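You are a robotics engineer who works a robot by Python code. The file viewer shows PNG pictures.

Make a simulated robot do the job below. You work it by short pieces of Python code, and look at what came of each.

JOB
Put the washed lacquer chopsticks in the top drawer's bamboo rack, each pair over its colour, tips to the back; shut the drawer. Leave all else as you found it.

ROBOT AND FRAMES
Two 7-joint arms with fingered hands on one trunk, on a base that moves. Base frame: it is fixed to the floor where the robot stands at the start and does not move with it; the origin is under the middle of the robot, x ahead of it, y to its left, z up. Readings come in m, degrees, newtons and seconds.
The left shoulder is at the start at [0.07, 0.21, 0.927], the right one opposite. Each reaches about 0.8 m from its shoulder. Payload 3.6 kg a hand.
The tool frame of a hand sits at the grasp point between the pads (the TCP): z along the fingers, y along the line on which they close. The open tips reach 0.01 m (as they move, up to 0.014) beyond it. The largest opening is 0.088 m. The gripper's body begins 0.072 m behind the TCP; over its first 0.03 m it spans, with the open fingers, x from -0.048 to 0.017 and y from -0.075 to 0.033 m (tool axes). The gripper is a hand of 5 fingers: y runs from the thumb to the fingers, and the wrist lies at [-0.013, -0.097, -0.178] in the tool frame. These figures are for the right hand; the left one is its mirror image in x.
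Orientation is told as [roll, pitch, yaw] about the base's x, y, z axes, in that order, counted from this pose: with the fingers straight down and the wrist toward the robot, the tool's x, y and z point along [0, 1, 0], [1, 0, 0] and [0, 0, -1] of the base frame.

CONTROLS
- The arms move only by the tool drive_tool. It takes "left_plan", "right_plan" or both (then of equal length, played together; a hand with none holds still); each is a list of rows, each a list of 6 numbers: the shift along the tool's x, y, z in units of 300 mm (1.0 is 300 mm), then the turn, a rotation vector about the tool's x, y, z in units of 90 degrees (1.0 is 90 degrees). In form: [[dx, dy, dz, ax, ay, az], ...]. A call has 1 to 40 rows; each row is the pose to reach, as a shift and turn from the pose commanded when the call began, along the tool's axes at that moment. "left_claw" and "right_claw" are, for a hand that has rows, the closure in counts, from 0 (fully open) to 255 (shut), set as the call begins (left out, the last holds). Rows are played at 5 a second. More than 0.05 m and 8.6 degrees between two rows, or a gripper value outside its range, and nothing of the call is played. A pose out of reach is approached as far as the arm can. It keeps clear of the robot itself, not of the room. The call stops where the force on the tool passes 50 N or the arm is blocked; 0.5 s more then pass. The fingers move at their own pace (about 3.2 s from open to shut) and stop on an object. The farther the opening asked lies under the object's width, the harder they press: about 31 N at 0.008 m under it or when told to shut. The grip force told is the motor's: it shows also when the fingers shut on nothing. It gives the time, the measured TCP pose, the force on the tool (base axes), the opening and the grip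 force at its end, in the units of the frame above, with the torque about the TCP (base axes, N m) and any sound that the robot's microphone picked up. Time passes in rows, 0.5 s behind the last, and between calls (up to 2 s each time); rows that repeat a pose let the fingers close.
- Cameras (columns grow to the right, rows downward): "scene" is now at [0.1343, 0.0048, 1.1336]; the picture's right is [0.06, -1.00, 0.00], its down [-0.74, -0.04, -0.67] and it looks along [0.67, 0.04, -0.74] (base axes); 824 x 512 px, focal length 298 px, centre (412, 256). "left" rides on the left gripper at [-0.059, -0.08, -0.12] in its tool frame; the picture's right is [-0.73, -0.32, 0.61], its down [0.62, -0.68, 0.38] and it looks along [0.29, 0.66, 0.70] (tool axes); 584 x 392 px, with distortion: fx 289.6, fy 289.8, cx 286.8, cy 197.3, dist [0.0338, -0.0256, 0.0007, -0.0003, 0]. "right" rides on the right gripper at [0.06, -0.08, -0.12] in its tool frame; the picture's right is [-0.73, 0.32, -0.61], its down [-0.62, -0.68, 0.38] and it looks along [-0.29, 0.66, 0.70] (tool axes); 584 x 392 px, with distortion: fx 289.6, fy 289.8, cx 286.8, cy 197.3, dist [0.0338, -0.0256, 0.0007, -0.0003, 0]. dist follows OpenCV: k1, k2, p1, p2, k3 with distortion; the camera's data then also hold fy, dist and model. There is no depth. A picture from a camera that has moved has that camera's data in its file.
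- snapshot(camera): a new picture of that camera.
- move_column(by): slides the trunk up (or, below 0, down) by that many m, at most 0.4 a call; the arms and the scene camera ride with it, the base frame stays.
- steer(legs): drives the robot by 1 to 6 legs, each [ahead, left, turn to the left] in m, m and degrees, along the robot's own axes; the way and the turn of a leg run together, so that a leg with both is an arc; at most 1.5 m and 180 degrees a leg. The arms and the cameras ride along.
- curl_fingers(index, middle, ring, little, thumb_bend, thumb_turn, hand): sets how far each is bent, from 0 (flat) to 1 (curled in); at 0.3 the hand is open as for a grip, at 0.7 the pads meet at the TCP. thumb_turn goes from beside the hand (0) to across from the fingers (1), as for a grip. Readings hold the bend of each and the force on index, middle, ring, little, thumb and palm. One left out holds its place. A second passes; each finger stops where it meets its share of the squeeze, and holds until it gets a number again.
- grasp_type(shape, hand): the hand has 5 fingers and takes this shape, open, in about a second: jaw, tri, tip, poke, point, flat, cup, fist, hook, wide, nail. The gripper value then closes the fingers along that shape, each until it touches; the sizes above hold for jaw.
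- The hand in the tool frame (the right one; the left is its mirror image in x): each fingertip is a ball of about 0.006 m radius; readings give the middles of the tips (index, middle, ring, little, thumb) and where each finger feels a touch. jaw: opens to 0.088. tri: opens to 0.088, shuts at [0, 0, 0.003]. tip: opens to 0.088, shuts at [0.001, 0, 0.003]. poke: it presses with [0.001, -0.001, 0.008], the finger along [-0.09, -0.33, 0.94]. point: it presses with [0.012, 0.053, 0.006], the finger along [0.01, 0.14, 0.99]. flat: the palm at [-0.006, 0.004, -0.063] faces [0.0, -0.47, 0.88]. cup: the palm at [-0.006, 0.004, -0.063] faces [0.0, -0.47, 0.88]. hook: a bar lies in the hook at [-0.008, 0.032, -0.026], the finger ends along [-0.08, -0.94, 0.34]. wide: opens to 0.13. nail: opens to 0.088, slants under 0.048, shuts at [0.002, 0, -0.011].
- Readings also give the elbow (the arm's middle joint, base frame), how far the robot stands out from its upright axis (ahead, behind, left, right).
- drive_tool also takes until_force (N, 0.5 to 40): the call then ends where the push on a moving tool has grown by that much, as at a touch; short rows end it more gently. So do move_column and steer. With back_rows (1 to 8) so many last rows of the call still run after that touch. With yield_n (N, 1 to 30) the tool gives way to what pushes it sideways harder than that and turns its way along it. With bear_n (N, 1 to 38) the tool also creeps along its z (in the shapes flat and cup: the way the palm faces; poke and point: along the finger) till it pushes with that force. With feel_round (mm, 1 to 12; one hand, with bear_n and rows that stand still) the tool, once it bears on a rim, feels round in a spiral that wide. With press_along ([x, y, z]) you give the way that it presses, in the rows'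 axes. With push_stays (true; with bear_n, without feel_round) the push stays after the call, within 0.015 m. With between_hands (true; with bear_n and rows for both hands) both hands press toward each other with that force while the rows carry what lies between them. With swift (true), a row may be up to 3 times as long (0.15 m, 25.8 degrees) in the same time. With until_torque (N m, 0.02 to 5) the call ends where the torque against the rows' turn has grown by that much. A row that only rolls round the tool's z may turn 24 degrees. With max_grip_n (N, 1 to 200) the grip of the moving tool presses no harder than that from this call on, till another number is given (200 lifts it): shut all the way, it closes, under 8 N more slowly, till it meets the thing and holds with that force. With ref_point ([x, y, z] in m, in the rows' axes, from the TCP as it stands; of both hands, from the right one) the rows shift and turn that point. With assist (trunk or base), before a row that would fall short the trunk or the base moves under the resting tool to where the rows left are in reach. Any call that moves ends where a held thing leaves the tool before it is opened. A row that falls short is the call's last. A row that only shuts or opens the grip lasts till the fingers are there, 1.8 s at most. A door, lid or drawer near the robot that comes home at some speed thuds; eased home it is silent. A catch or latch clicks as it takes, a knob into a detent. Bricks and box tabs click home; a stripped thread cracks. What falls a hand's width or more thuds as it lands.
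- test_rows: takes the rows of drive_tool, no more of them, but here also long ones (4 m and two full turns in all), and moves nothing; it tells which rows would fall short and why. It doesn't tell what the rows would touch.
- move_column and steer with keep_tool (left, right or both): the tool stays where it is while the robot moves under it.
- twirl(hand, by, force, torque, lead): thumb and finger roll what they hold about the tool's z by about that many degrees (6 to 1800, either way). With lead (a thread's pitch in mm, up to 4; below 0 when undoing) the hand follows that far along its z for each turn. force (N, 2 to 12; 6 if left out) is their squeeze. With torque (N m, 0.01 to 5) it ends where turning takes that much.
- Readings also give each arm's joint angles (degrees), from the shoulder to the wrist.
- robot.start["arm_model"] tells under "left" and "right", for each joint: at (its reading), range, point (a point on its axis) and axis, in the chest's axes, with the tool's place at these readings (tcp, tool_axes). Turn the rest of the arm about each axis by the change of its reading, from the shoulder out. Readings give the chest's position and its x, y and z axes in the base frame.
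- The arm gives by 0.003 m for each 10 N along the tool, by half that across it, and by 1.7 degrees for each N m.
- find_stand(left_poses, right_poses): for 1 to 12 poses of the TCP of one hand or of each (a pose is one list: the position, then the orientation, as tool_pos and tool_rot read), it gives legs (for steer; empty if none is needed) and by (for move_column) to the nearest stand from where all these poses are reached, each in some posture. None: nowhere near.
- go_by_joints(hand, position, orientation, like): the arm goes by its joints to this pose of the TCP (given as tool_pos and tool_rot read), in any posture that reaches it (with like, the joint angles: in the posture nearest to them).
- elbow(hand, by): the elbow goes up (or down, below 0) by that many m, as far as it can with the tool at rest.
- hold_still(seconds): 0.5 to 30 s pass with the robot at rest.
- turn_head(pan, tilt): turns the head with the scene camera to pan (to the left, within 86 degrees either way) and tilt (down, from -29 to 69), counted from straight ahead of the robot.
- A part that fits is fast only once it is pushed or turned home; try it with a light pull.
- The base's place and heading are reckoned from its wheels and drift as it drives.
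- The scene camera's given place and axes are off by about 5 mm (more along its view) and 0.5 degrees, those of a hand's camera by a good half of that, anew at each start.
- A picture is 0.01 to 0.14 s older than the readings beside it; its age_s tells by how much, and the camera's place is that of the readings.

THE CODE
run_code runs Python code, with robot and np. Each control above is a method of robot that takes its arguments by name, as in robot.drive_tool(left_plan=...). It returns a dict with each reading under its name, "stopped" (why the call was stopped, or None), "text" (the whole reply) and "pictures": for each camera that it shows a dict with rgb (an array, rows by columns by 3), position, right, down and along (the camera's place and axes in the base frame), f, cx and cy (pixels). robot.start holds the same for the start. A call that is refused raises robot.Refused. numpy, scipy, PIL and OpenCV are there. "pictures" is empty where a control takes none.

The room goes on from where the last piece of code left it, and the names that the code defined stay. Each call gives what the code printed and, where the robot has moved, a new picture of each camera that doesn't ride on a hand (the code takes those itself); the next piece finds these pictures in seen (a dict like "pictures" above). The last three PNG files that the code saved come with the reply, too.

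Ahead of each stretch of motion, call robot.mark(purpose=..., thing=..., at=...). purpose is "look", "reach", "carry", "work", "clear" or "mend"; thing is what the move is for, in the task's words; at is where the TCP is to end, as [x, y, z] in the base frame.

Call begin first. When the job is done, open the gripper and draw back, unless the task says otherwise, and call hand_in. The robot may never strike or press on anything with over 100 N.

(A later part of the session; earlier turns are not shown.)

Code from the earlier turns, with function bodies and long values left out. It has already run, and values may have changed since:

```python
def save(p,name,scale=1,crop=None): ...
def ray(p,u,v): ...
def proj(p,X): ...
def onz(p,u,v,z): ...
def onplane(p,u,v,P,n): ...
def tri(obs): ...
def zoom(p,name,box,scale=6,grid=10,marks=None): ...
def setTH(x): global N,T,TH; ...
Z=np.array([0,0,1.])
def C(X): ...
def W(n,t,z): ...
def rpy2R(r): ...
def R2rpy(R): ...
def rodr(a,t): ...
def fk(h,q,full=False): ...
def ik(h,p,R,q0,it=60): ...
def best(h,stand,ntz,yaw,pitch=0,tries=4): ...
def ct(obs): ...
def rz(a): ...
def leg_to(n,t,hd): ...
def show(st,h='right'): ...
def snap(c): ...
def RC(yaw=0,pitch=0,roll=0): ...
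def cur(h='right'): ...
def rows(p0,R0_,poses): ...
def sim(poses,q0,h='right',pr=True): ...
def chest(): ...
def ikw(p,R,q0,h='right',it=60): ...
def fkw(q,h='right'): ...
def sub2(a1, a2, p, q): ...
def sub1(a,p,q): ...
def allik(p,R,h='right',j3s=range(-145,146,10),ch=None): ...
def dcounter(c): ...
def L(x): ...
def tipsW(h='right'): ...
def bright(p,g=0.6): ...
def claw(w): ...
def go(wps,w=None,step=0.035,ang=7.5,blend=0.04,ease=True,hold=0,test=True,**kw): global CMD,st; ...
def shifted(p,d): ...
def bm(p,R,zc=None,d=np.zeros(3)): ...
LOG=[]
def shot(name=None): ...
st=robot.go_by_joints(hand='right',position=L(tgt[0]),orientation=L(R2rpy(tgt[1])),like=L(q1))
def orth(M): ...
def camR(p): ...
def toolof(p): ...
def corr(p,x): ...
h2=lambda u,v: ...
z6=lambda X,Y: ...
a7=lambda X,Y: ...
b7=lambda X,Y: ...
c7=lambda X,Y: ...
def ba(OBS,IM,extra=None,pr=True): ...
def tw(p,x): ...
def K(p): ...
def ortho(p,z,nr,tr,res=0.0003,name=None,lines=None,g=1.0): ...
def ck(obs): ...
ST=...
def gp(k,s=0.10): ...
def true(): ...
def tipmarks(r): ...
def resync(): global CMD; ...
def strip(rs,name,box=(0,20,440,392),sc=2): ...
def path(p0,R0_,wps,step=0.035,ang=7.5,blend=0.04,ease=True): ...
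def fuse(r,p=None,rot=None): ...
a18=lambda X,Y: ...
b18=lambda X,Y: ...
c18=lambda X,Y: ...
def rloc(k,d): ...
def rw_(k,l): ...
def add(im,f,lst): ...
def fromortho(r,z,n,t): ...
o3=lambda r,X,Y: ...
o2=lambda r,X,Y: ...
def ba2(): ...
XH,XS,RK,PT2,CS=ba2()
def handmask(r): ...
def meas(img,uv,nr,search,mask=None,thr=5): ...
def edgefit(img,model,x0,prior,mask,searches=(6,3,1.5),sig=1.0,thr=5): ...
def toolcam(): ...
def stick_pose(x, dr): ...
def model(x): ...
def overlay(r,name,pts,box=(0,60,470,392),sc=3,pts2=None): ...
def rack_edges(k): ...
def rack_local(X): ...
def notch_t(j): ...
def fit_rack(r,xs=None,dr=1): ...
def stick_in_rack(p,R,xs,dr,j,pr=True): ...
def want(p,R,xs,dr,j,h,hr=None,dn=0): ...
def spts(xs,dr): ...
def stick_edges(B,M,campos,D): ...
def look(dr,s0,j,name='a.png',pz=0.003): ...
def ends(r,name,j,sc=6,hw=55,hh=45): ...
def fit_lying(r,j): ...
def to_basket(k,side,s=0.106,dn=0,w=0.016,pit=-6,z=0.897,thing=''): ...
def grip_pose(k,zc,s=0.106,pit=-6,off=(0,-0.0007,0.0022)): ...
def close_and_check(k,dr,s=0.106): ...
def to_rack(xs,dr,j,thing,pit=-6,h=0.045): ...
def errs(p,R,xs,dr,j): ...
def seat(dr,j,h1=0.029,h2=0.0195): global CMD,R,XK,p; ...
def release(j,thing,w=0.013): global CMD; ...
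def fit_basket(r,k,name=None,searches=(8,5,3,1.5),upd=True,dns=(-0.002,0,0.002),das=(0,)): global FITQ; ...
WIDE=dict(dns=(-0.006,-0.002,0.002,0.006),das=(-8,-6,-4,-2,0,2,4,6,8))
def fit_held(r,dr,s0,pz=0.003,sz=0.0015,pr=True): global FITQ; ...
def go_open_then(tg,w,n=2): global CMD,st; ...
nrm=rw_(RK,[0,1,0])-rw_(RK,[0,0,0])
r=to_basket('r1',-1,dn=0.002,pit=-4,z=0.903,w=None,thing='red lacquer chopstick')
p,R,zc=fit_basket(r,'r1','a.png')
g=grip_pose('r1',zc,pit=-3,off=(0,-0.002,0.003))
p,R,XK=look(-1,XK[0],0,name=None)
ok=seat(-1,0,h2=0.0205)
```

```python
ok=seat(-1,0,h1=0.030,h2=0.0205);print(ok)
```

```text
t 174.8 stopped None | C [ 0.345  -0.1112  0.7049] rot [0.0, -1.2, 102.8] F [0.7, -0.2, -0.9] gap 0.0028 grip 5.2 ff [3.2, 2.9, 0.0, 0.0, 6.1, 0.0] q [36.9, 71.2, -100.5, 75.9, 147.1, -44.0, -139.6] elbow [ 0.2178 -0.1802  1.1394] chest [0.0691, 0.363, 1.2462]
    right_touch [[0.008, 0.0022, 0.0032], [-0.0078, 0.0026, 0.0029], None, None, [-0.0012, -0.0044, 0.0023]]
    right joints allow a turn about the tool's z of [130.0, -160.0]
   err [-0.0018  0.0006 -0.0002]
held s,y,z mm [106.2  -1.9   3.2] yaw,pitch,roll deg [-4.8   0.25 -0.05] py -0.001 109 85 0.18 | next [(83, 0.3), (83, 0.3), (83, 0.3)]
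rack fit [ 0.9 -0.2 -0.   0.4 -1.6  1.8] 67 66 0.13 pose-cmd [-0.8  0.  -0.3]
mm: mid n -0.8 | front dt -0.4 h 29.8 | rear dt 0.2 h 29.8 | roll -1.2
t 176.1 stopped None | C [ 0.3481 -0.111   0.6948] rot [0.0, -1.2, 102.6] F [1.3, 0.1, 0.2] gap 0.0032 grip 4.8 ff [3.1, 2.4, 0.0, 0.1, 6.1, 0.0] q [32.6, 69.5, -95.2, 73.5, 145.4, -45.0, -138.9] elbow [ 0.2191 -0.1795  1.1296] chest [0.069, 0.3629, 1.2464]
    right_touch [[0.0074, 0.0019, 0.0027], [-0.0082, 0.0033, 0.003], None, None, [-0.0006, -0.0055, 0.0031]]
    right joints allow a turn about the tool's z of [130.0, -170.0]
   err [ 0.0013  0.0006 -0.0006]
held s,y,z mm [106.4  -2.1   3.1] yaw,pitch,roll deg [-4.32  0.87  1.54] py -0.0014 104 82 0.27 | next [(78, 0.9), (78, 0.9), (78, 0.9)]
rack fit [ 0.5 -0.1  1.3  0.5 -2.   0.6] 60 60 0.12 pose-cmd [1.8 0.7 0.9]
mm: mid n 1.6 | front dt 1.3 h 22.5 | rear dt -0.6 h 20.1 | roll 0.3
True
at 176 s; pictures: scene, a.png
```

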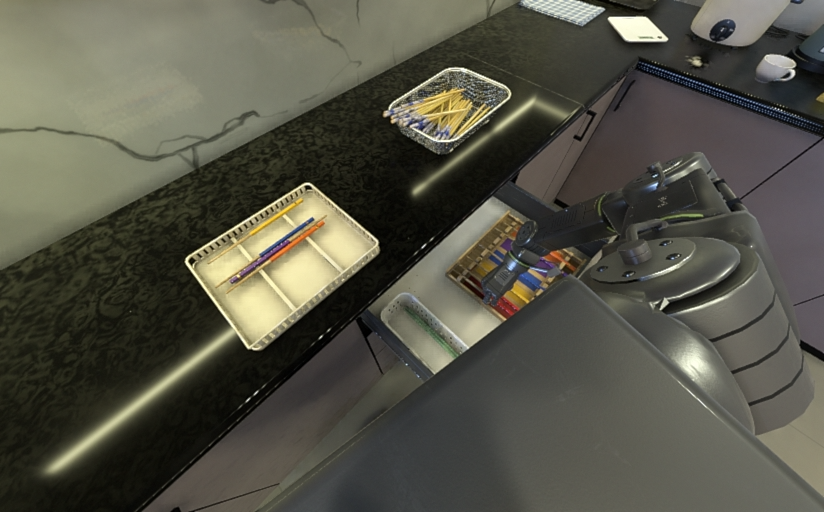

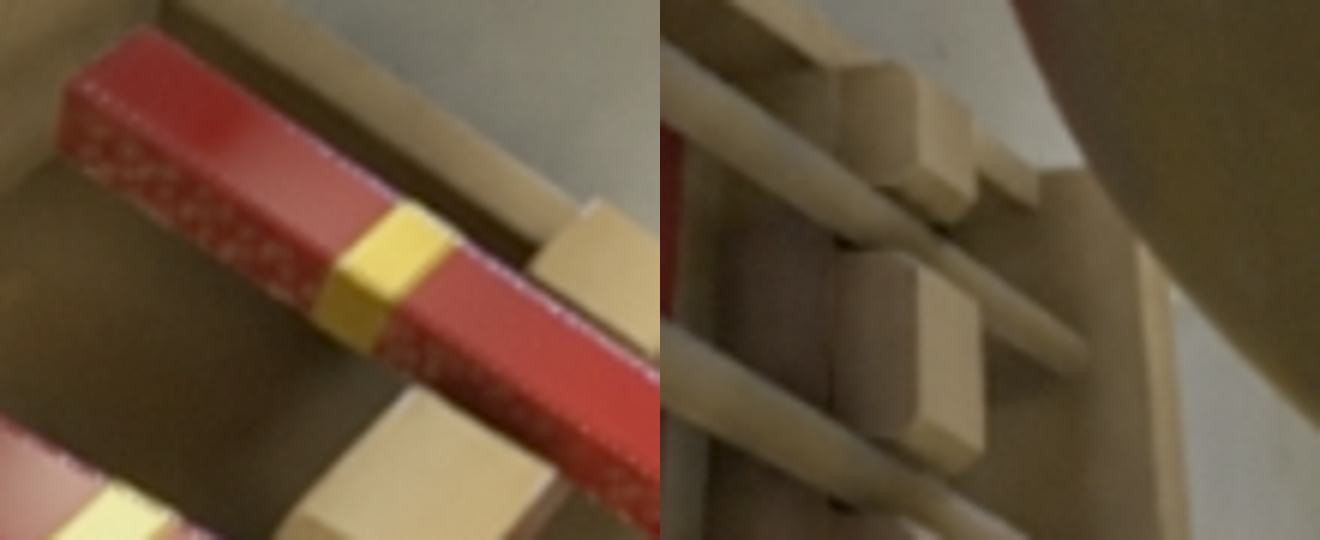

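```python
release(0,'red lacquer chopstick',w=0.014)
r=to_basket('b1',1,dn=0.008,pit=2,z=0.905,w=None,s=0.105,thing='blue lacquer chopstick')
p,R,zc=fit_basket(r,'b1',searches=(5,3,1.5));q1=FITQ;fit_basket(r,'p1',searches=(5,3,1.5));print(st['right_fingertips'])
assert q1>75
TB=np.array([0,st['right_fingertips'][4][1],0.0025])
CMD=[p,R];n,t,y=gp('b1',.105);Rg=RC(y,2);top=zc+0.0035
go([(W(n-0.0062,t,top+0.0038)-Rg@TB,Rg),(W(n+0.008,t,top+0.002)-Rg@TB,Rg)],step=0.004,blend=0.001,ease=0)
r=shot();ST['b1']=tuple((a[0]+0.013,a[1]) for a in ST['b1'])
p,R,zc=fit_basket(r,'b1','a.png',**WIDE);fit_basket(r,'p1',searches=(5,3,1.5));
```

```text
t 177.8 stopped None | C [ 0.3481 -0.111   0.6947] rot [0.0, -1.1, 102.5] F [0.7, -0.2, 0.4] gap 0.013 grip 0.0 ff [0.1, 0.0, 0.0, 0.1, 0.0, 0.0] q [32.5, 69.5, -95.2, 73.5, 145.4, -44.9, -138.9] elbow [ 0.2191 -0.1795  1.1296] chest [0.0691, 0.3631, 1.2464]
    left_mean force [0.2, -0.1, 0.07]
    right_mean force [0.12, -0.08, 0.11]
    right joints allow a turn about the tool's z of [130.0, -170.0]
   err [-0.0005 -0.0001 -0.0016]
lying mm: mid n, dt front, h front, dt rear, h rear [ 1.8 -0.2 17.2  0.2 17.6] 108 89 0.33
t 183.4 stopped None | C [0.7678 0.2171 0.9021] rot [0.0, 2.2, 18.4] F [0.4, 0.2, -0.7] gap 0.0131 grip 0.1 ff [0.1, 0.0, 0.0, 0.1, 0.0, 0.0] q [61.4, 15.0, -75.8, 76.0, 34.9, -65.5, 52.1] elbow [0.4567 0.0081 1.1064] chest [0.0693, 0.3659, 1.2444]
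    right joints allow a turn about the tool's z of [70.0, -80.0]
   err [ 0.0002  0.0006 -0.0029]
b1 moved by (mm, mrad) [ 0.   0.8 -1.2 -0.   0. ] 121 98 0.15 grip point [0.7596 0.2183 1.1489]
p1 moved by (mm, mrad) [ 0.4 -1.6  3.  -0.4  0.2] 134 112 0.22 grip point [0.7463 0.2259 0.4066]
[[0.007, 0.0129, 0.0038], [-0.0079, 0.0138, 0.0031], [-0.0202, -0.0059, -0.046], [-0.0305, -0.0064, -0.0518], [0.0005, -0.0137, 0.0028]]
t 185.4 stopped None | C [0.7813 0.2152 0.8906] rot [0.0, 2.3, 18.4] F [-0.9, 0.5, 2.7] gap 0.0139 grip 0.0 ff [0.1, 0.0, 0.0, 0.0, 3.5, 0.1] q [61.2, 12.6, -75.6, 69.5, 35.4, -62.1, 49.4] elbow [0.461  0.019  1.1048] chest [0.0697, 0.365, 1.2445]
    right_touch [None, None, None, None, [0.0, -0.0132, 0.0074]]
    right joints allow a turn about the tool's z of [70.0, -70.0]
   err [-0.0001 -0.0024  0.0013]
b1 moved by (mm, mrad) [-2.4 -1.1  6.   0.1  0.3] 112 91 0.15 grip point [0.7701 0.2172 1.4931]
p1 moved by (mm, mrad) [-0.6 -0.5 -0.7 -0.2 -0.1] 106 92 0.27 grip point [0.7457 0.2254 0.3683]
at 185 s; pictures: scene, b.png, a.png
```

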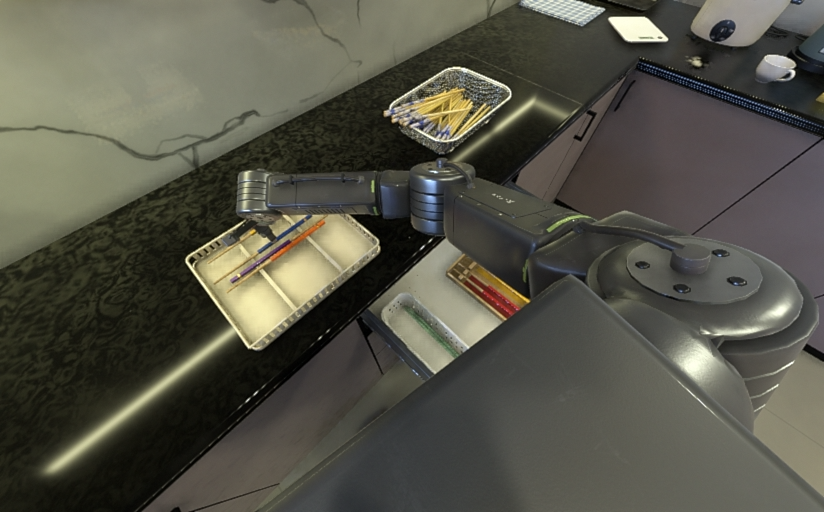

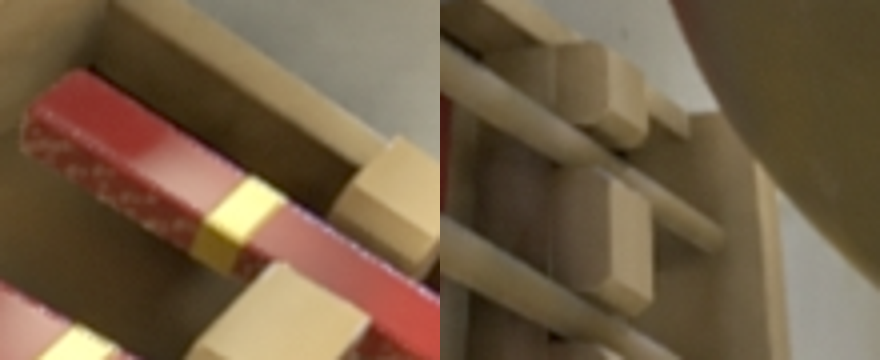

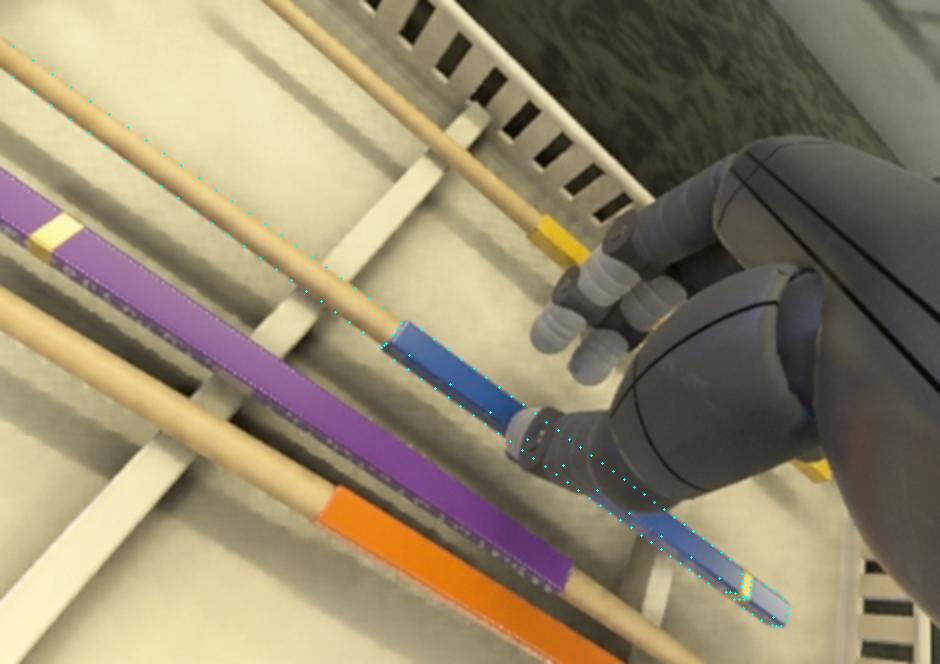

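```python
CMD=[p-0.001*Z,R];g=grip_pose('b1',zc,pit=0,off=(0,-0.0028,0.003));print(C(g[0]))
go([(p+W(0,0,0.0035),R),(g[0]+0.009*Z,g[1]),g],step=0.005,ang=3,blend=0.001,ease=0)
r=shot();p,R,zc=fit_basket(r,'b1');print('stick in tool',R.T@(W(*gp('b1',.106)[:2],zc)-p))
if max(st['right_finger forces'])<1: XK=close_and_check('b1',1)
```

```text
[0.7729 0.2172 0.8849]
t 187.1 stopped None | C [0.7732 0.2184 0.8844] rot [0.0, -0.1, 18.4] F [-0.4, -0.1, -0.4] gap 0.0129 grip 0.2 ff [0.0, 0.0, 0.0, 0.0, 0.0, 0.1] q [59.2, 14.1, -76.0, 73.6, 31.0, -61.6, 53.1] elbow [0.4524 0.0136 1.0951] chest [0.0698, 0.3665, 1.2448]
    right joints allow a turn about the tool's z of [70.0, -80.0]
   err [ 0.0003  0.0012 -0.0005]
b1 moved by (mm, mrad) [ 3.   0.3 38.4  0.3 -0.5] 51 33 0.46 grip point [0.7729 0.2174 3.6905]
stick in tool [-0.0013 -0.0011  0.0026]
t 188.5 stopped None | C [0.7732 0.2184 0.8843] rot [0.0, -0.1, 18.4] F [-0.3, -0.9, -1.0] gap 0.0014 grip 4.7 ff [3.2, 2.8, 0.0, 0.0, 5.9, 0.1] q [59.2, 14.1, -76.0, 73.6, 31.0, -61.6, 53.1] elbow [0.4524 0.0136 1.0951] chest [0.0698, 0.3665, 1.2448]
    left_mean force [-0.12, 0.06, 0.18]
    right_mean force [0.08, 0.4, 0.14]
    right_touch [[0.0069, 0.0033, 0.0045], [-0.0082, 0.0037, 0.0031], None, None, [-0.0005, -0.0045, 0.0024]]
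    right joints allow a turn about the tool's z of [70.0, -80.0]
   err [ 0.0003  0.0012 -0.0006]
held s,y,z mm [107.3  -1.    2.5] yaw,pitch,roll deg [-2.61 -0.3   1.82] py -0.0005 103 101 0.19 | next [(98, -0.3), (98, -0.3), (98, -0.3)]
at 189 s; pictures: scene
```

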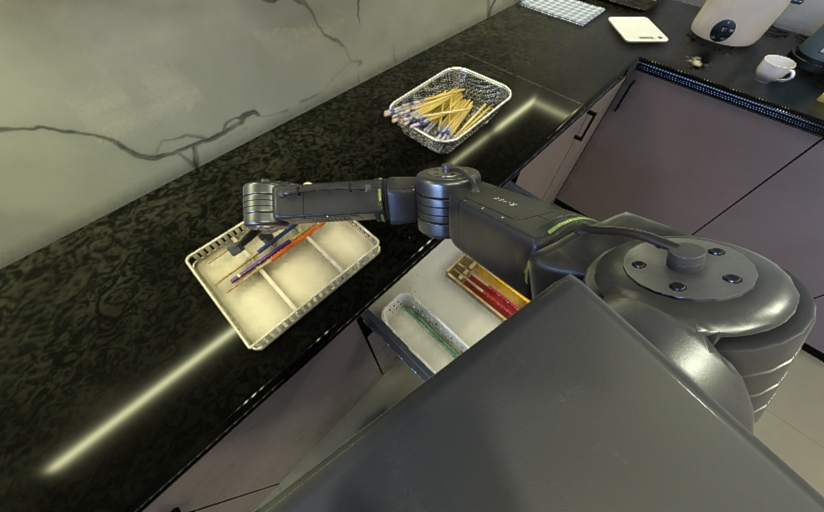

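```python
resync()
to_rack(XK,1,5,'blue lacquer chopstick',pit=0,h=0.044)
assert not st['stopped']
p,R,XK=look(1,XK[0],5,name=None)
assert FITQ>75
ok=seat(1,5,h1=0.030,h2=0.0205);print(ok)
```

```text
t 196.1 stopped None | C [ 0.349  -0.2587  0.7168] rot [0.3, 0.0, -74.9] F [0.1, 0.6, 0.1] gap 0.0026 grip 5.3 ff [3.7, 2.6, 0.1, 0.0, 6.2, 0.0] q [26.0, 75.3, -88.1, 90.8, 20.1, -55.6, 144.4] elbow [ 0.1955 -0.1847  1.1492] chest [0.0691, 0.3636, 1.2438]
    right_touch [[0.0076, 0.0031, 0.0033], [-0.0077, 0.0039, 0.0024], None, None, [0.0003, -0.0036, 0.0027]]
    right joints allow a turn about the tool's z of [100.0, -70.0]
   err [ 0.0004 -0.0011 -0.0014]
held s,y,z mm [107.2  -0.7   3.3] yaw,pitch,roll deg [-2.93  1.61 -0.87] py -0.0001 102 91 0.28 | next [(88, 1.6), (88, 1.6), (87, 1.6)]
rack fit [0.6 0.6 0.3 0.1 1.7 0.7] 96 94 0.11 pose-cmd [ 0.5 -0.9 -1.4]
mm: mid n 0.5 | front dt -1.9 h 39.3 | rear dt -0.1 h 45.3 | roll 0.8
t 197.2 stopped None | C [ 0.3486 -0.2579  0.7037] rot [-1.3, -0.2, -75.5] F [-0.1, 0.7, 0.2] gap 0.0023 grip 5.2 ff [3.3, 2.2, 0.0, 0.0, 5.4, 0.1] q [28.7, 72.6, -91.6, 87.6, 21.9, -55.9, 143.7] elbow [ 0.2056 -0.1816  1.1382] chest [0.0698, 0.3631, 1.2458]
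    right_touch [[0.0079, 0.0026, 0.003], [-0.007, 0.0041, 0.003], None, None, [0.0008, -0.0041, 0.0028]]
    right joints allow a turn about the tool's z of [120.0, -60.0]
   err [-0.     -0.0007 -0.0013]
held s,y,z mm [107.1  -0.8   3.1] yaw,pitch,roll deg [-2.48  1.35 -0.6 ] py -0.0004 96 84 0.21 | next [(82, 1.4), (82, 1.4), (69, -0.5)]
rack fit [ 0.9  1.3  1.2 -0.2  1.6  2.1] 98 98 0.11 pose-cmd [ 0.8 -0.   0. ]
mm: mid n 1.0 | front dt 0.6 h 30.3 | rear dt -0.6 h 30.2 | roll 0.7
t 198.5 stopped None | C [ 0.3491 -0.2573  0.6945] rot [-1.3, -0.1, -75.5] F [-0.6, -0.5, 0.6] gap 0.001 grip 4.8 ff [3.4, 2.5, 0.0, 0.0, 5.7, 0.0] q [28.1, 71.0, -91.6, 85.4, 21.5, -55.1, 144.2] elbow [ 0.2057 -0.1765  1.1333] chest [0.0698, 0.3631, 1.2458]
    right_touch [[0.0073, 0.003, 0.0031], [-0.0061, 0.0034, 0.0041], None, None, [0.0014, -0.0044, 0.0029]]
    right joints allow a turn about the tool's z of [110.0, -60.0]
   err [ 0.0006  0.     -0.0008]
held s,y,z mm [107.   -0.7   2.9] yaw,pitch,roll deg [-2.49 -0.31 -1.03] py -0.0006 97 91 0.27 | next [(88, -0.3), (88, -0.3), (88, -0.3)]
rack fit [ 0.3  0.8  0.8 -0.1  0.9  2.1] 99 99 0.11 pose-cmd [0.7 0.4 0.2]
mm: mid n 0.8 | front dt 0.8 h 23.3 | rear dt -0.4 h 17.7 | roll 1.0
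True
at 199 s; pictures: scene, a.png
```

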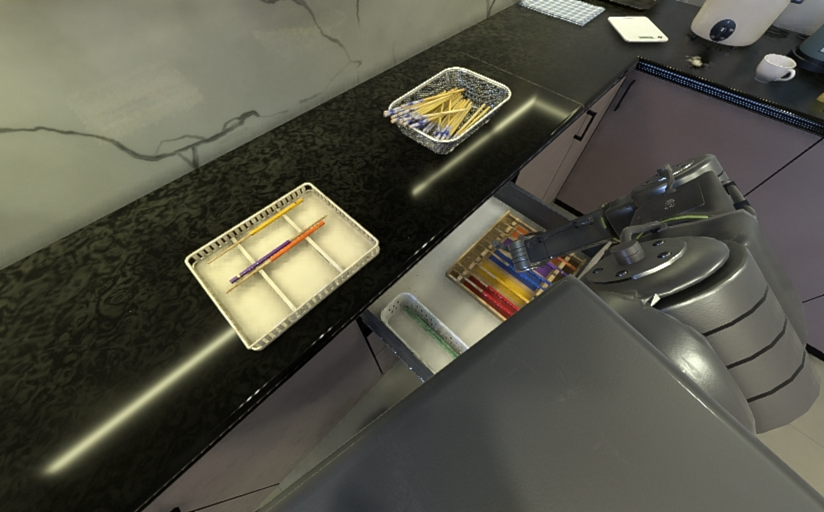

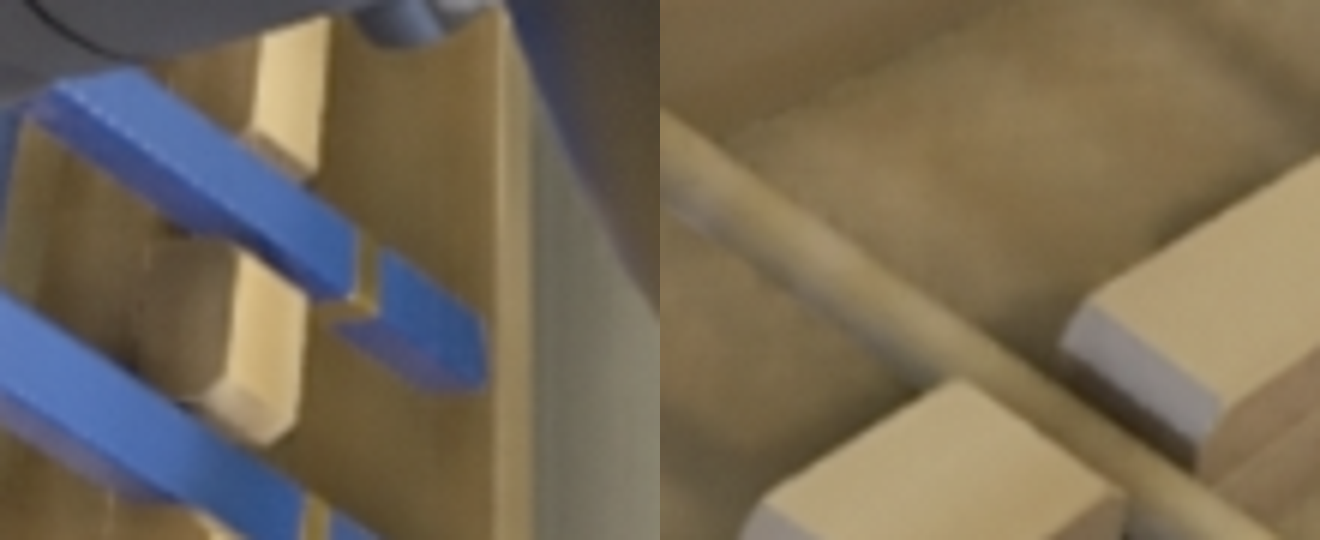

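```python
release(5,'blue lacquer chopstick',w=0.014)
pc,Rc=chest()
for zc_ in [1.245,1.2,1.18,1.16]:
    print(zc_,[(pt,bm(W(0.347,-0.291,0.695),RC(88,pt),zc_)) for pt in [4,6,8,10,12,15]])
r=to_basket('p1',-1,dn=0.008,pit=2,z=0.905,w=None,s=0.110,thing='purple lacquer chopstick')
p,R,zc=fit_basket(r,'p1',searches=(5,3,1.5));q1=FITQ;fit_basket(r,'o1',searches=(5,3,1.5));print(st['right_fingertips'])
assert q1>75
TB=np.array([0,st['right_fingertips'][4][1],0.0025])
CMD=[p,R];n,t,y=gp('p1',.110);Rg=RC(y,2);top=zc+0.0035
go([(W(n-0.0062,t,top+0.0038)-Rg@TB,Rg),(W(n+0.008,t,top+0.0025)-Rg@TB,Rg)],step=0.004,blend=0.001,ease=0)
r=shot();ST['p1']=tuple((a[0]+0.013,a[1]) for a in ST['p1'])
p,R,zc=fit_basket(r,'p1','a.png',**WIDE);fit_basket(r,'o1',searches=(5,3,1.5));
```

```text
t 200.1 stopped None | C [ 0.3493 -0.2571  0.6942] rot [-1.3, -0.2, -75.5] F [-0.4, 0.2, -0.4] gap 0.0158 grip 0.0 ff [0.0, 0.1, 0.0, 0.0, 0.0, 0.0] q [28.0, 71.0, -91.6, 85.3, 21.5, -55.1, 144.2] elbow [ 0.2057 -0.1789  1.1314] chest [0.0698, 0.3631, 1.2458]
    left_mean force [-0.08, 0.06, 0.05]
    right_mean force [0.01, -0.17, -0.12]
    right joints allow a turn about the tool's z of [110.0, -60.0]
   err [ 0.0001 -0.0001 -0.0014]
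lying mm: mid n, dt front, h front, dt rear, h rear [ 1.   0.3 17.7  0.  17.2] 92 79 0.19
1.245 [(4, None), (6, None), (8, None), (10, None), (12, 13), (15, 22)]
1.2 [(4, 0), (6, 8), (8, 13), (10, 18), (12, 21), (15, 26)]
1.18 [(4, 7), (6, 12), (8, 15), (10, 19), (12, 21), (15, 26)]
1.16 [(4, 9), (6, 12), (8, 16), (10, 19), (12, 21), (15, 25)]
t 206.4 stopped None | C [0.7501 0.2215 0.9049] rot [0.1, 1.8, 17.6] F [0.0, -0.3, -0.3] gap 0.0158 grip 0.1 ff [0.0, 0.1, 0.1, 0.0, 0.1, 0.0] q [63.5, 17.2, -81.0, 81.4, 35.2, -66.2, 59.0] elbow [ 0.4583 -0.0022  1.1141] chest [0.0701, 0.3657, 1.2465]
    right joints allow a turn about the tool's z of [80.0, -90.0]
   err [-0.0036  0.0001 -0.0001]
p1 moved by (mm, mrad) [-0.4  0.  -1.   0.3  1.2] 123 97 0.26 grip point [0.7453 0.2255 0.3109]
o1 moved by (mm, mrad) [ 0.2 -0.   0.1  0.2  0.4] 134 121 0.26 grip point [0.7325 0.2073 1.1472]
[[0.0087, 0.0136, 0.003], [-0.0069, 0.0127, 0.0033], [-0.0207, -0.0063, -0.0465], [-0.0307, -0.0064, -0.0513], [0.0003, -0.0145, 0.0029]]
t 208.5 stopped None | C [0.7679 0.2207 0.8911] rot [-0.2, 2.3, 17.6] F [0.1, -0.3, 0.2] gap 0.0159 grip 0.0 ff [0.1, 0.1, 0.0, 0.0, 0.5, 0.1] q [63.4, 14.2, -80.8, 73.6, 36.2, -62.9, 55.6] elbow [0.4634 0.0093 1.1103] chest [0.0701, 0.3659, 1.2465]
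    right_touch [None, None, None, None, [0.0001, -0.0133, 0.0084]]
    right joints allow a turn about the tool's z of [70.0, -80.0]
   err [-0.     -0.0008  0.001 ]
p1 moved by (mm, mrad) [-1.2 -0.6 60.1  0.5  1.4] 119 104 0.17 grip point [0.7575 0.2249 3.7569]
o1 moved by (mm, mrad) [-0.5  1.3 -0.9  0.4  0.1] 97 90 0.2 grip point [0.732  0.2086 1.0957]
at 208 s; pictures: scene, b.png, a.png
```

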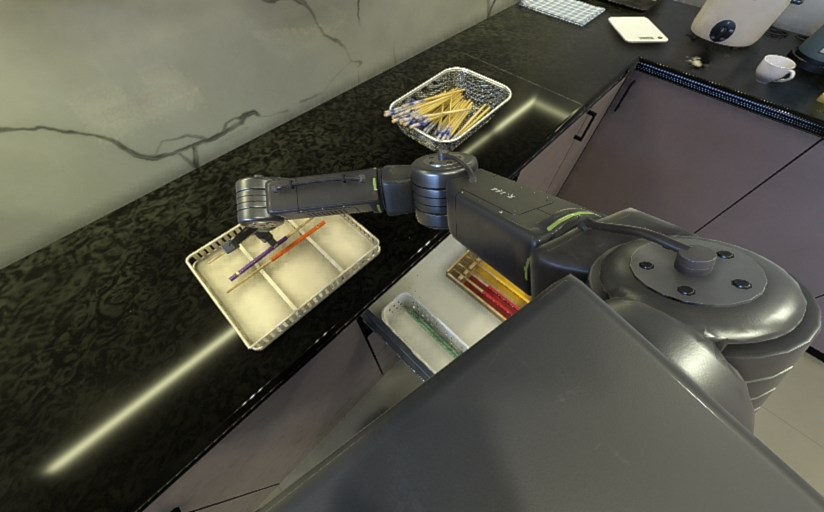

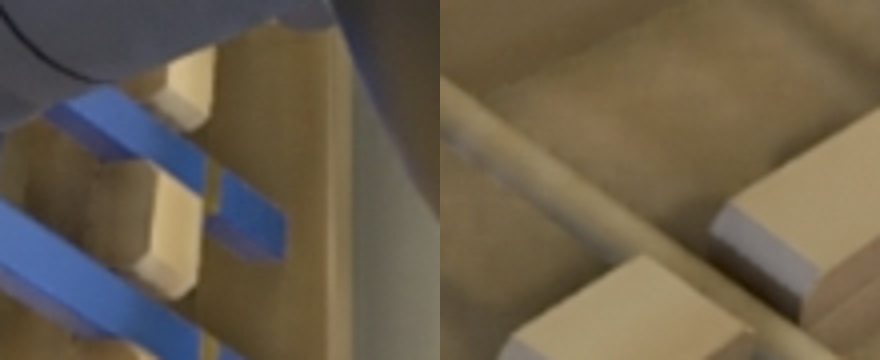

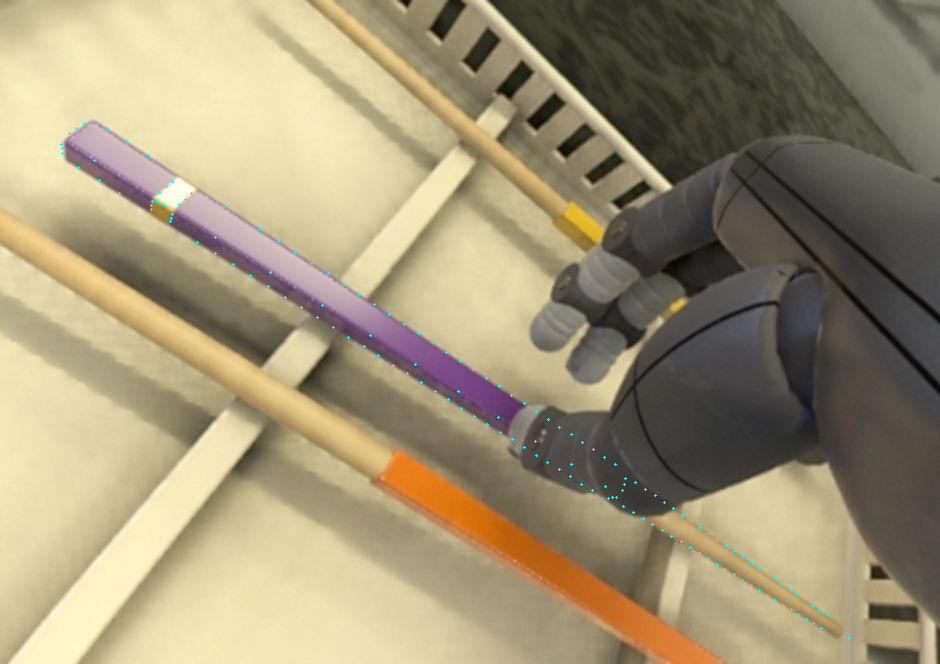

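```python
for z_ in (0.8818,0.8805,0.879):
    ZC=z_;print(fit_basket(r,'p1',upd=False)[2])
ZC=0.8818
```

```text
p1 moved by (mm, mrad) [-0.2 -0.1 -0.4  0.9  2.2] 120 106 0.17 grip point [0.7575 0.2249 3.7569]
0.8826531068793566
p1 moved by (mm, mrad) [-0.   0.  -0.9  1.8  3.5] 118 105 0.19 grip point [0.7575 0.2249 3.7569]
0.8823286473767654
p1 moved by (mm, mrad) [0.8 0.6 0.4 1.2 1.4] 119 97 0.24 grip point [0.7575 0.2249 3.7569]
0.8802089468631001
at 208 s; pictures: none, as the robot has not moved
```

```python
CMD=[p,R];g=grip_pose('p1',0.8815,pit=2,off=(0,-0.0022,0.003));print(C(g[0]))
go([(p+W(-0.001,0,0.002),R),(g[0]+0.007*Z,g[1]),g],step=0.005,ang=3,blend=0.001,ease=0)
if max(st['right_finger forces'])<1: XK=close_and_check('p1',-1)
overlay(LOG[-1],'a.png',spts(XK,-1),sc=2)
```

```text
[0.7598 0.225  0.8844]
t 209.8 stopped None | C [0.7594 0.2253 0.8835] rot [0.0, 1.9, 20.7] F [-0.4, 0.1, -0.6] gap 0.016 grip 0.1 ff [0.1, 0.0, 0.1, 0.0, 0.0, 0.0] q [62.2, 15.3, -81.2, 75.8, 35.8, -61.2, 54.2] elbow [0.4588 0.0042 1.1072] chest [0.0701, 0.3658, 1.2465]
    right joints allow a turn about the tool's z of [80.0, -80.0]
   err [-0.0004  0.0003 -0.0009]
t 211.2 stopped None | C [0.7595 0.2253 0.8836] rot [0.0, 1.9, 20.7] F [0.2, 0.8, -0.3] gap 0.0043 grip 4.8 ff [2.5, 2.3, 0.1, 0.1, 4.6, 0.0] q [62.2, 15.2, -81.2, 75.8, 35.7, -61.2, 54.2] elbow [0.4588 0.0042 1.1072] chest [0.0701, 0.3659, 1.2465]
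    left_mean force [-0.2, -0.17, 0.01]
    right_mean force [0.29, 0.04, 0.14]
    right_touch [[0.0078, 0.0034, 0.0033], [-0.0066, 0.0034, 0.0032], None, None, [0.0002, -0.0049, 0.0012]]
    right joints allow a turn about the tool's z of [80.0, -80.0]
   err [-0.0003  0.0003 -0.0008]
held s,y,z mm [105.9  -1.    3.4] yaw,pitch,roll deg [1.19 0.24 2.58] py -0.0008 115 114 0.12 | next [(113, 0.2), (113, 0.2), (113, 0.2)]
at 211 s; pictures: scene, a.png
```

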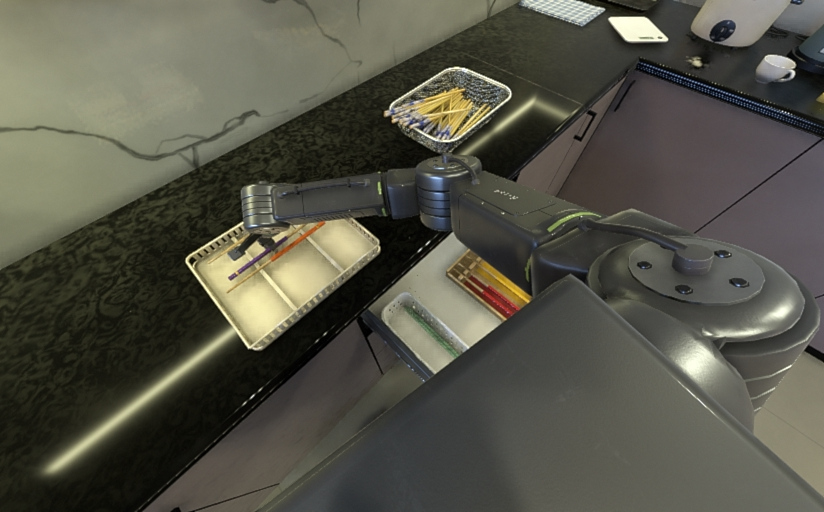

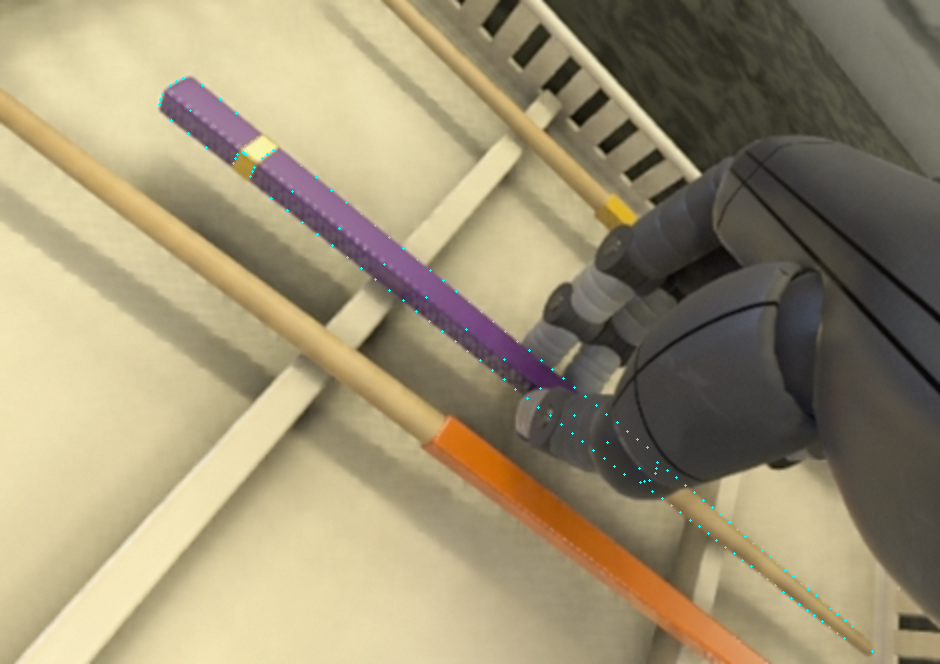

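```python
resync();c=C(CMD[0])
tg=want(W(0.345,-0.2,0.7),RC(90,7),XK,-1,6,0.046+0.065);e=C(tg[0])
robot.mark(purpose='carry',thing='purple lacquer chopstick',at=L(tg[0]-0.09*Z))
go([(W(c[0],c[1],0.94),CMD[1]),(W(0.60,0.03,0.94),RC(32,3)),(W(0.42,-0.13,0.92),RC(74,7)),(W(e[0],-0.20,0.885),tg[1]),(W(e[0],e[1]+0.01,0.81),tg[1]),tg],step=0.032,ang=6.5,blend=0.03,ease=4)
assert not st['stopped']
p,R,XK=look(-1,XK[0],6,name=None)
```

```text
t 218.2 stopped None | C [ 0.3502 -0.2928  0.7826] rot [-0.4, 7.0, 108.8] F [0.3, 0.2, -0.2] gap 0.004 grip 4.5 ff [2.1, 2.5, 0.0, 0.0, 4.7, 0.1] q [44.6, 73.3, -94.3, 48.0, 138.4, -71.2, -149.2] elbow [ 0.2289 -0.1863  1.1621] chest [0.069, 0.3631, 1.2451]
    right_touch [[0.0072, 0.0026, 0.0036], [-0.0068, 0.0016, 0.0038], None, None, [-0.0005, -0.0056, 0.0013]]
    right joints allow a turn about the tool's z of [40.0, -50.0]
   err [ 0.0027 -0.0021 -0.0034]
held s,y,z mm [105.6  -1.6   3.5] yaw,pitch,roll deg [-0.35  0.08  2.1 ] py -0.0018 115 91 0.22 | next [(89, 0.1), (89, 0.1), (89, 0.1)]
rack fit [ 0.6  1.2  0.1 -0.1 -3.2  0.3] 174 174 0.09 pose-cmd [ 3.3 -1.  -3.9]
mm: mid n 3.6 | front dt -3.8 h 106.6 | rear dt 1.6 h 107.8 | roll 9.1
at 218 s; pictures: scene
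```

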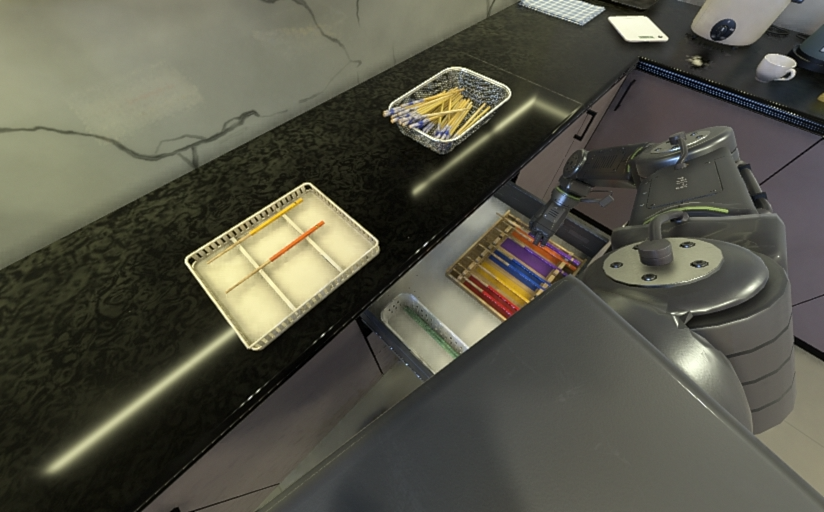

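```python
st=robot.move_column(by=-0.065);show(st);CMD=list(cur())
assert not st['stopped']
p,R,XK=look(-1,XK[0],6,name=None)
assert FITQ>70
ok=seat(-1,6,h1=0.0305,h2=0.021);print(ok)
```

```text
t 219.6 stopped None | C [ 0.3504 -0.2928  0.7191] rot [-0.3, 7.0, 108.8] F [-0.4, 0.6, -0.8] gap 0.004 grip 4.9 ff [2.1, 2.9, 0.1, 0.0, 5.1, 0.1] q [45.1, 73.2, -94.9, 47.9, 138.6, -71.3, -149.2] elbow [ 0.2302 -0.1865  1.094 ] chest [0.07, 0.362, 1.1804]
    right_touch [[0.008, 0.0025, 0.0029], [-0.007, 0.0016, 0.0027], None, None, [-0.0002, -0.0054, 0.0023]]
held s,y,z mm [105.7  -1.6   3.3] yaw,pitch,roll deg [ 0.47 -1.98 -0.63] py -0.0017 112 82 0.3 | next [(79, -2.0), (79, -2.0), (72, 0.2)]
rack fit [ 0.5  0.4 -0.1  0.7 -2.   0.6] 118 118 0.09 pose-cmd [ 0.8  0.9 -0.6]
mm: mid n 4.0 | front dt -3.2 h 40.4 | rear dt 0.3 h 48.2 | roll 6.3
t 220.6 stopped None | C [ 0.3464 -0.2912  0.7032] rot [2.1, 6.8, 108.2] F [0.3, 0.5, -0.6] gap 0.004 grip 4.6 ff [2.0, 2.9, 0.0, 0.1, 5.0, 0.0] q [43.7, 70.1, -95.2, 43.7, 138.8, -72.1, -148.5] elbow [ 0.2366 -0.1833  1.0832] chest [0.0701, 0.362, 1.1804]
    right_touch [[0.0078, 0.0025, 0.0031], [-0.0078, 0.002, 0.0021], None, None, [-0.0001, -0.0056, 0.0025]]
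    right joints allow a turn about the tool's z of [50.0, -50.0]
   err [-0.001  -0.0011 -0.0021]
held s,y,z mm [105.7  -1.9   3. ] yaw,pitch,roll deg [ 0.36 -2.04  0.18] py -0.0017 113 93 0.28 | next [(90, -2.1), (90, -2.0), (90, -2.1)]
rack fit [ 0.4  0.6  0.7  0.3 -2.1  1.1] 126 125 0.1 pose-cmd [-0.4  0.2 -0.6]
mm: mid n -0.4 | front dt -0.4 h 30.2 | rear dt 0.6 h 30.4 | roll 7.1
t 221.8 stopped None | C [ 0.3462 -0.2909  0.6954] rot [2.2, 6.8, 107.7] F [0.0, -1.6, 1.1] gap 0.004 grip 5.0 ff [1.7, 1.9, 0.0, 0.0, 5.5, 0.1] q [42.4, 68.1, -94.7, 40.7, 139.7, -72.5, -149.3] elbow [ 0.2424 -0.1799  1.0735] chest [0.07, 0.3619, 1.1804]
    right_touch [[0.0081, 0.0025, 0.0027], [-0.0067, 0.0022, 0.0024], None, None, [0.0, -0.0043, 0.0028]]
    right joints allow a turn about the tool's z of [50.0, -50.0]
   err [-0.0012 -0.0009 -0.    ]
held s,y,z mm [106.3  -1.7   3.5] yaw,pitch,roll deg [ 0.72 -4.2   0.66] py -0.001 107 88 0.29 | next [(85, -4.2), (85, -4.2), (81, -3.7)]
rack fit [ 0.7  1.4  0.9  0.7 -2.   0.4] 135 133 0.11 pose-cmd [0.4 0.7 0.9]
mm: mid n -0.2 | front dt 1.2 h 18.6 | rear dt 0.2 h 25.4 | roll 7.5
False
at 222 s; pictures: scene, a.png
```

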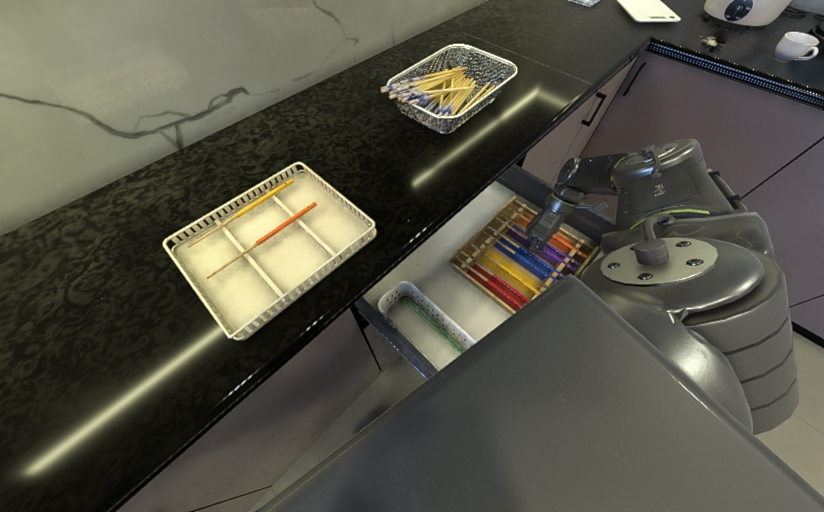

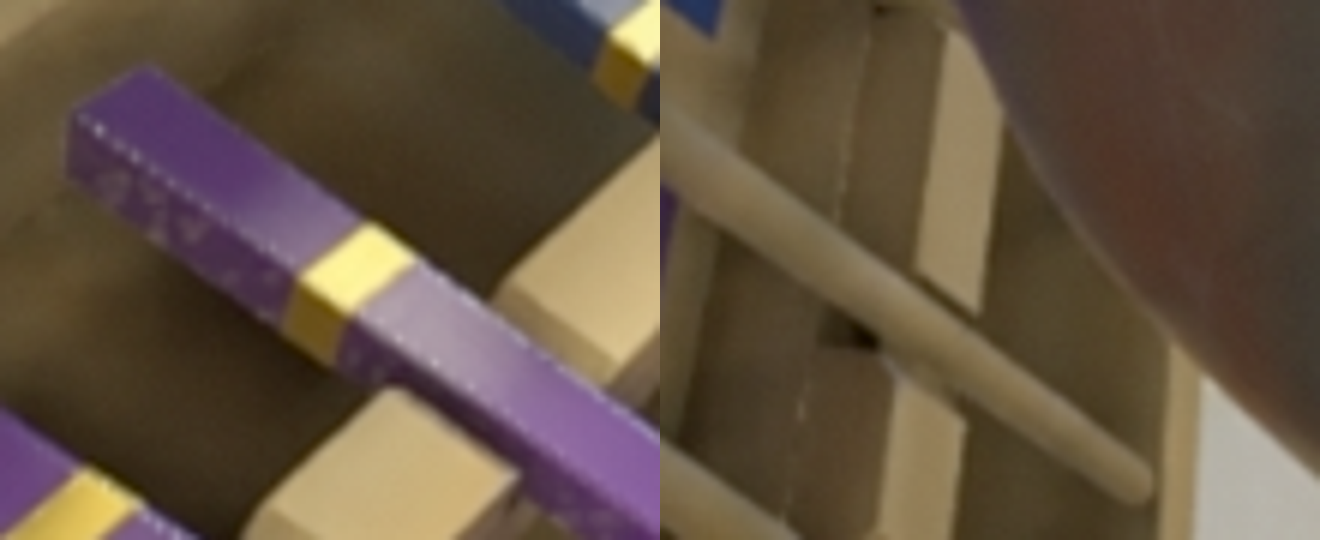

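```python
release(6,'purple lacquer chopstick',w=0.0135)
```

```text
t 223.2 stopped None | C [ 0.3462 -0.2891  0.6955] rot [2.3, 6.8, 107.7] F [1.0, 0.9, 0.4] gap 0.0132 grip 0.0 ff [0.0, 0.0, 0.1, 0.0, 0.0, 0.1] q [42.4, 68.0, -94.8, 40.7, 139.7, -72.4, -149.3] elbow [ 0.2424 -0.1799  1.0735] chest [0.0701, 0.3621, 1.1804]
    left_mean force [0.05, 0.02, -0.04]
    right_mean force [-0.1, -0.62, 0.34]
    right joints allow a turn about the tool's z of [50.0, -50.0]
   err [-0.0015  0.0002 -0.0008]
lying mm: mid n, dt front, h front, dt rear, h rear [ 1.1 -0.  17.  -0.2 18. ] 110 81 0.31
at 223 s; pictures: scene, b.png
```

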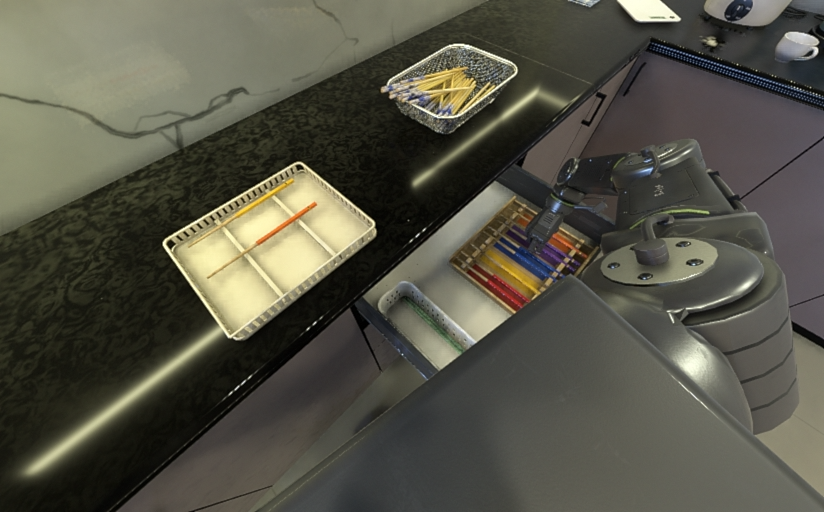

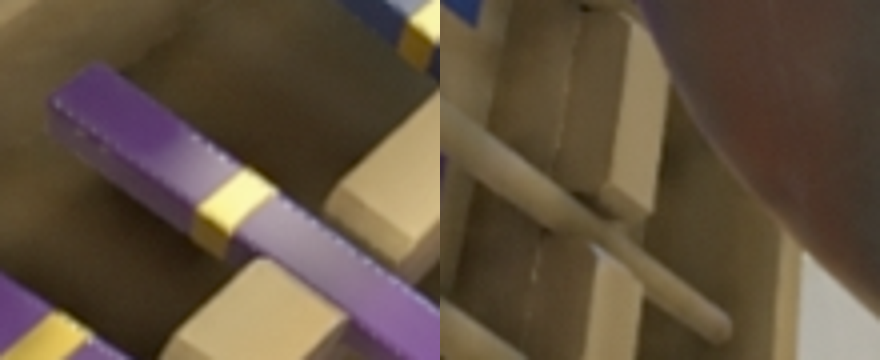

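```python
st=robot.move_column(by=0.065);show(st);r=shot();resync()
save(bright(r,.8),'b.png',2)
def to_basket(k,side,s=0.106,dn=0,w=0.016,pit=-6,z=0.897,thing=''):
    n,t,y=gp(k,s);c=C(CMD[0]);p0=R2rpy(CMD[1])[1]
    robot.mark(purpose='reach',thing=thing,at=L(W(n,t,0.883)))
    up=[(W(c[0],c[1],0.76),CMD[1])] if c[2]<0.74 else []
    if side>0: mid=[(W(0.345,max(c[1],-0.20),0.88),RC(82,p0)),(W(0.42,-0.10,0.92),RC(66,pit)),(W(0.60,0.03,0.94),RC(25,pit))]
    else: mid=[(W(0.36,-0.27,0.88),RC(-80,0)),(W(0.48,-0.19,0.92),RC(-55,0)),(W(0.61,0.0,0.94),RC(-18,pit/3))]
    go(up+mid+[(W(n+dn-0.004,t-0.02,0.94),RC(y,pit)),(W(n+dn,t,z),RC(y,pit))],w=w,step=0.04,ang=8,blend=0.03,ease=3)
    return shot()
r=to_basket('o1',1,dn=0.001,pit=-2,z=0.903,w=None,s=0.105,thing='orange lacquer chopstick')
p,R,zc=fit_basket(r,'o1');assert FITQ>75
CMD=[p,R];g=grip_pose('o1',zc,s=0.105,pit=-2,off=(0,-0.0007,0.003));print(C(g[0]))
go([(g[0]+0.01*Z,g[1]),g],step=0.007,blend=0.002,ease=1)
if max(st['right_finger forces'])<1: XK=close_and_check('o1',1)
```

```text
t 224.6 stopped None | C [ 0.3475 -0.2888  0.7594] rot [2.3, 6.8, 107.7] F [0.4, 0.7, -0.3] gap 0.0135 grip 0.0 ff [0.1, 0.0, 0.1, 0.0, 0.0, 0.0] q [43.1, 68.0, -95.9, 40.5, 140.3, -72.4, -149.5] elbow [ 0.2419 -0.1754  1.1395] chest [0.0692, 0.3642, 1.2436]
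t 230.1 stopped None | C [0.7324 0.2048 0.9025] rot [-0.2, -2.2, 18.4] F [0.4, 0.5, 0.3] gap 0.0135 grip 0.0 ff [0.0, 0.0, 0.0, 0.0, 0.0, 0.1] q [59.7, 23.0, -79.4, 90.2, 28.5, -66.3, 61.0] elbow [ 0.4376 -0.0316  1.0994] chest [0.0704, 0.3663, 1.2448]
    right joints allow a turn about the tool's z of [90.0, -110.0]
   err [-0.0006 -0.0028 -0.0005]
o1 moved by (mm, mrad) [ 0.5 -0.1  2.1  0.1  0.5] 114 106 0.17 grip point [0.7324 0.2084 1.2134]
[0.7331 0.2075 0.8849]
t 231.3 stopped None | C [0.7307 0.2075 0.8869] rot [0.1, -1.7, 18.4] F [0.4, -0.4, 0.5] gap 0.0135 grip 0.0 ff [0.0, 0.0, 0.1, 0.0, 0.0, 0.0] q [58.2, 22.2, -79.8, 88.2, 27.5, -64.4, 61.1] elbow [ 0.4339 -0.0245  1.0938] chest [0.0704, 0.3663, 1.2448]
    right joints allow a turn about the tool's z of [90.0, -110.0]
   err [-0.0023  0.      0.002 ]
t 232.8 stopped None | C [0.7306 0.2074 0.8868] rot [0.1, -1.7, 18.4] F [-0.5, 0.1, -0.2] gap 0.0032 grip 4.3 ff [2.5, 2.7, 0.0, 0.0, 5.0, 0.1] q [58.1, 22.2, -79.8, 88.2, 27.5, -64.4, 61.1] elbow [ 0.4339 -0.0245  1.0938] chest [0.0704, 0.3663, 1.2448]
    left_mean force [-0.28, 0.13, -0.02]
    right_mean force [0.06, -0.02, 0.22]
    right_touch [[0.0066, 0.0034, 0.0034], [-0.0073, 0.0034, 0.0038], None, None, [0.0002, -0.0036, 0.0032]]
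    right joints allow a turn about the tool's z of [90.0, -110.0]
   err [-0.0024 -0.      0.0019]
held s,y,z mm [105.1  -1.1   4. ] yaw,pitch,roll deg [-2.   -0.04  1.6 ] py -0.0001 111 103 0.17 | next [(101, 0.0), (100, 0.4), (100, 0.4)]
at 233 s; pictures: scene, b.png
```

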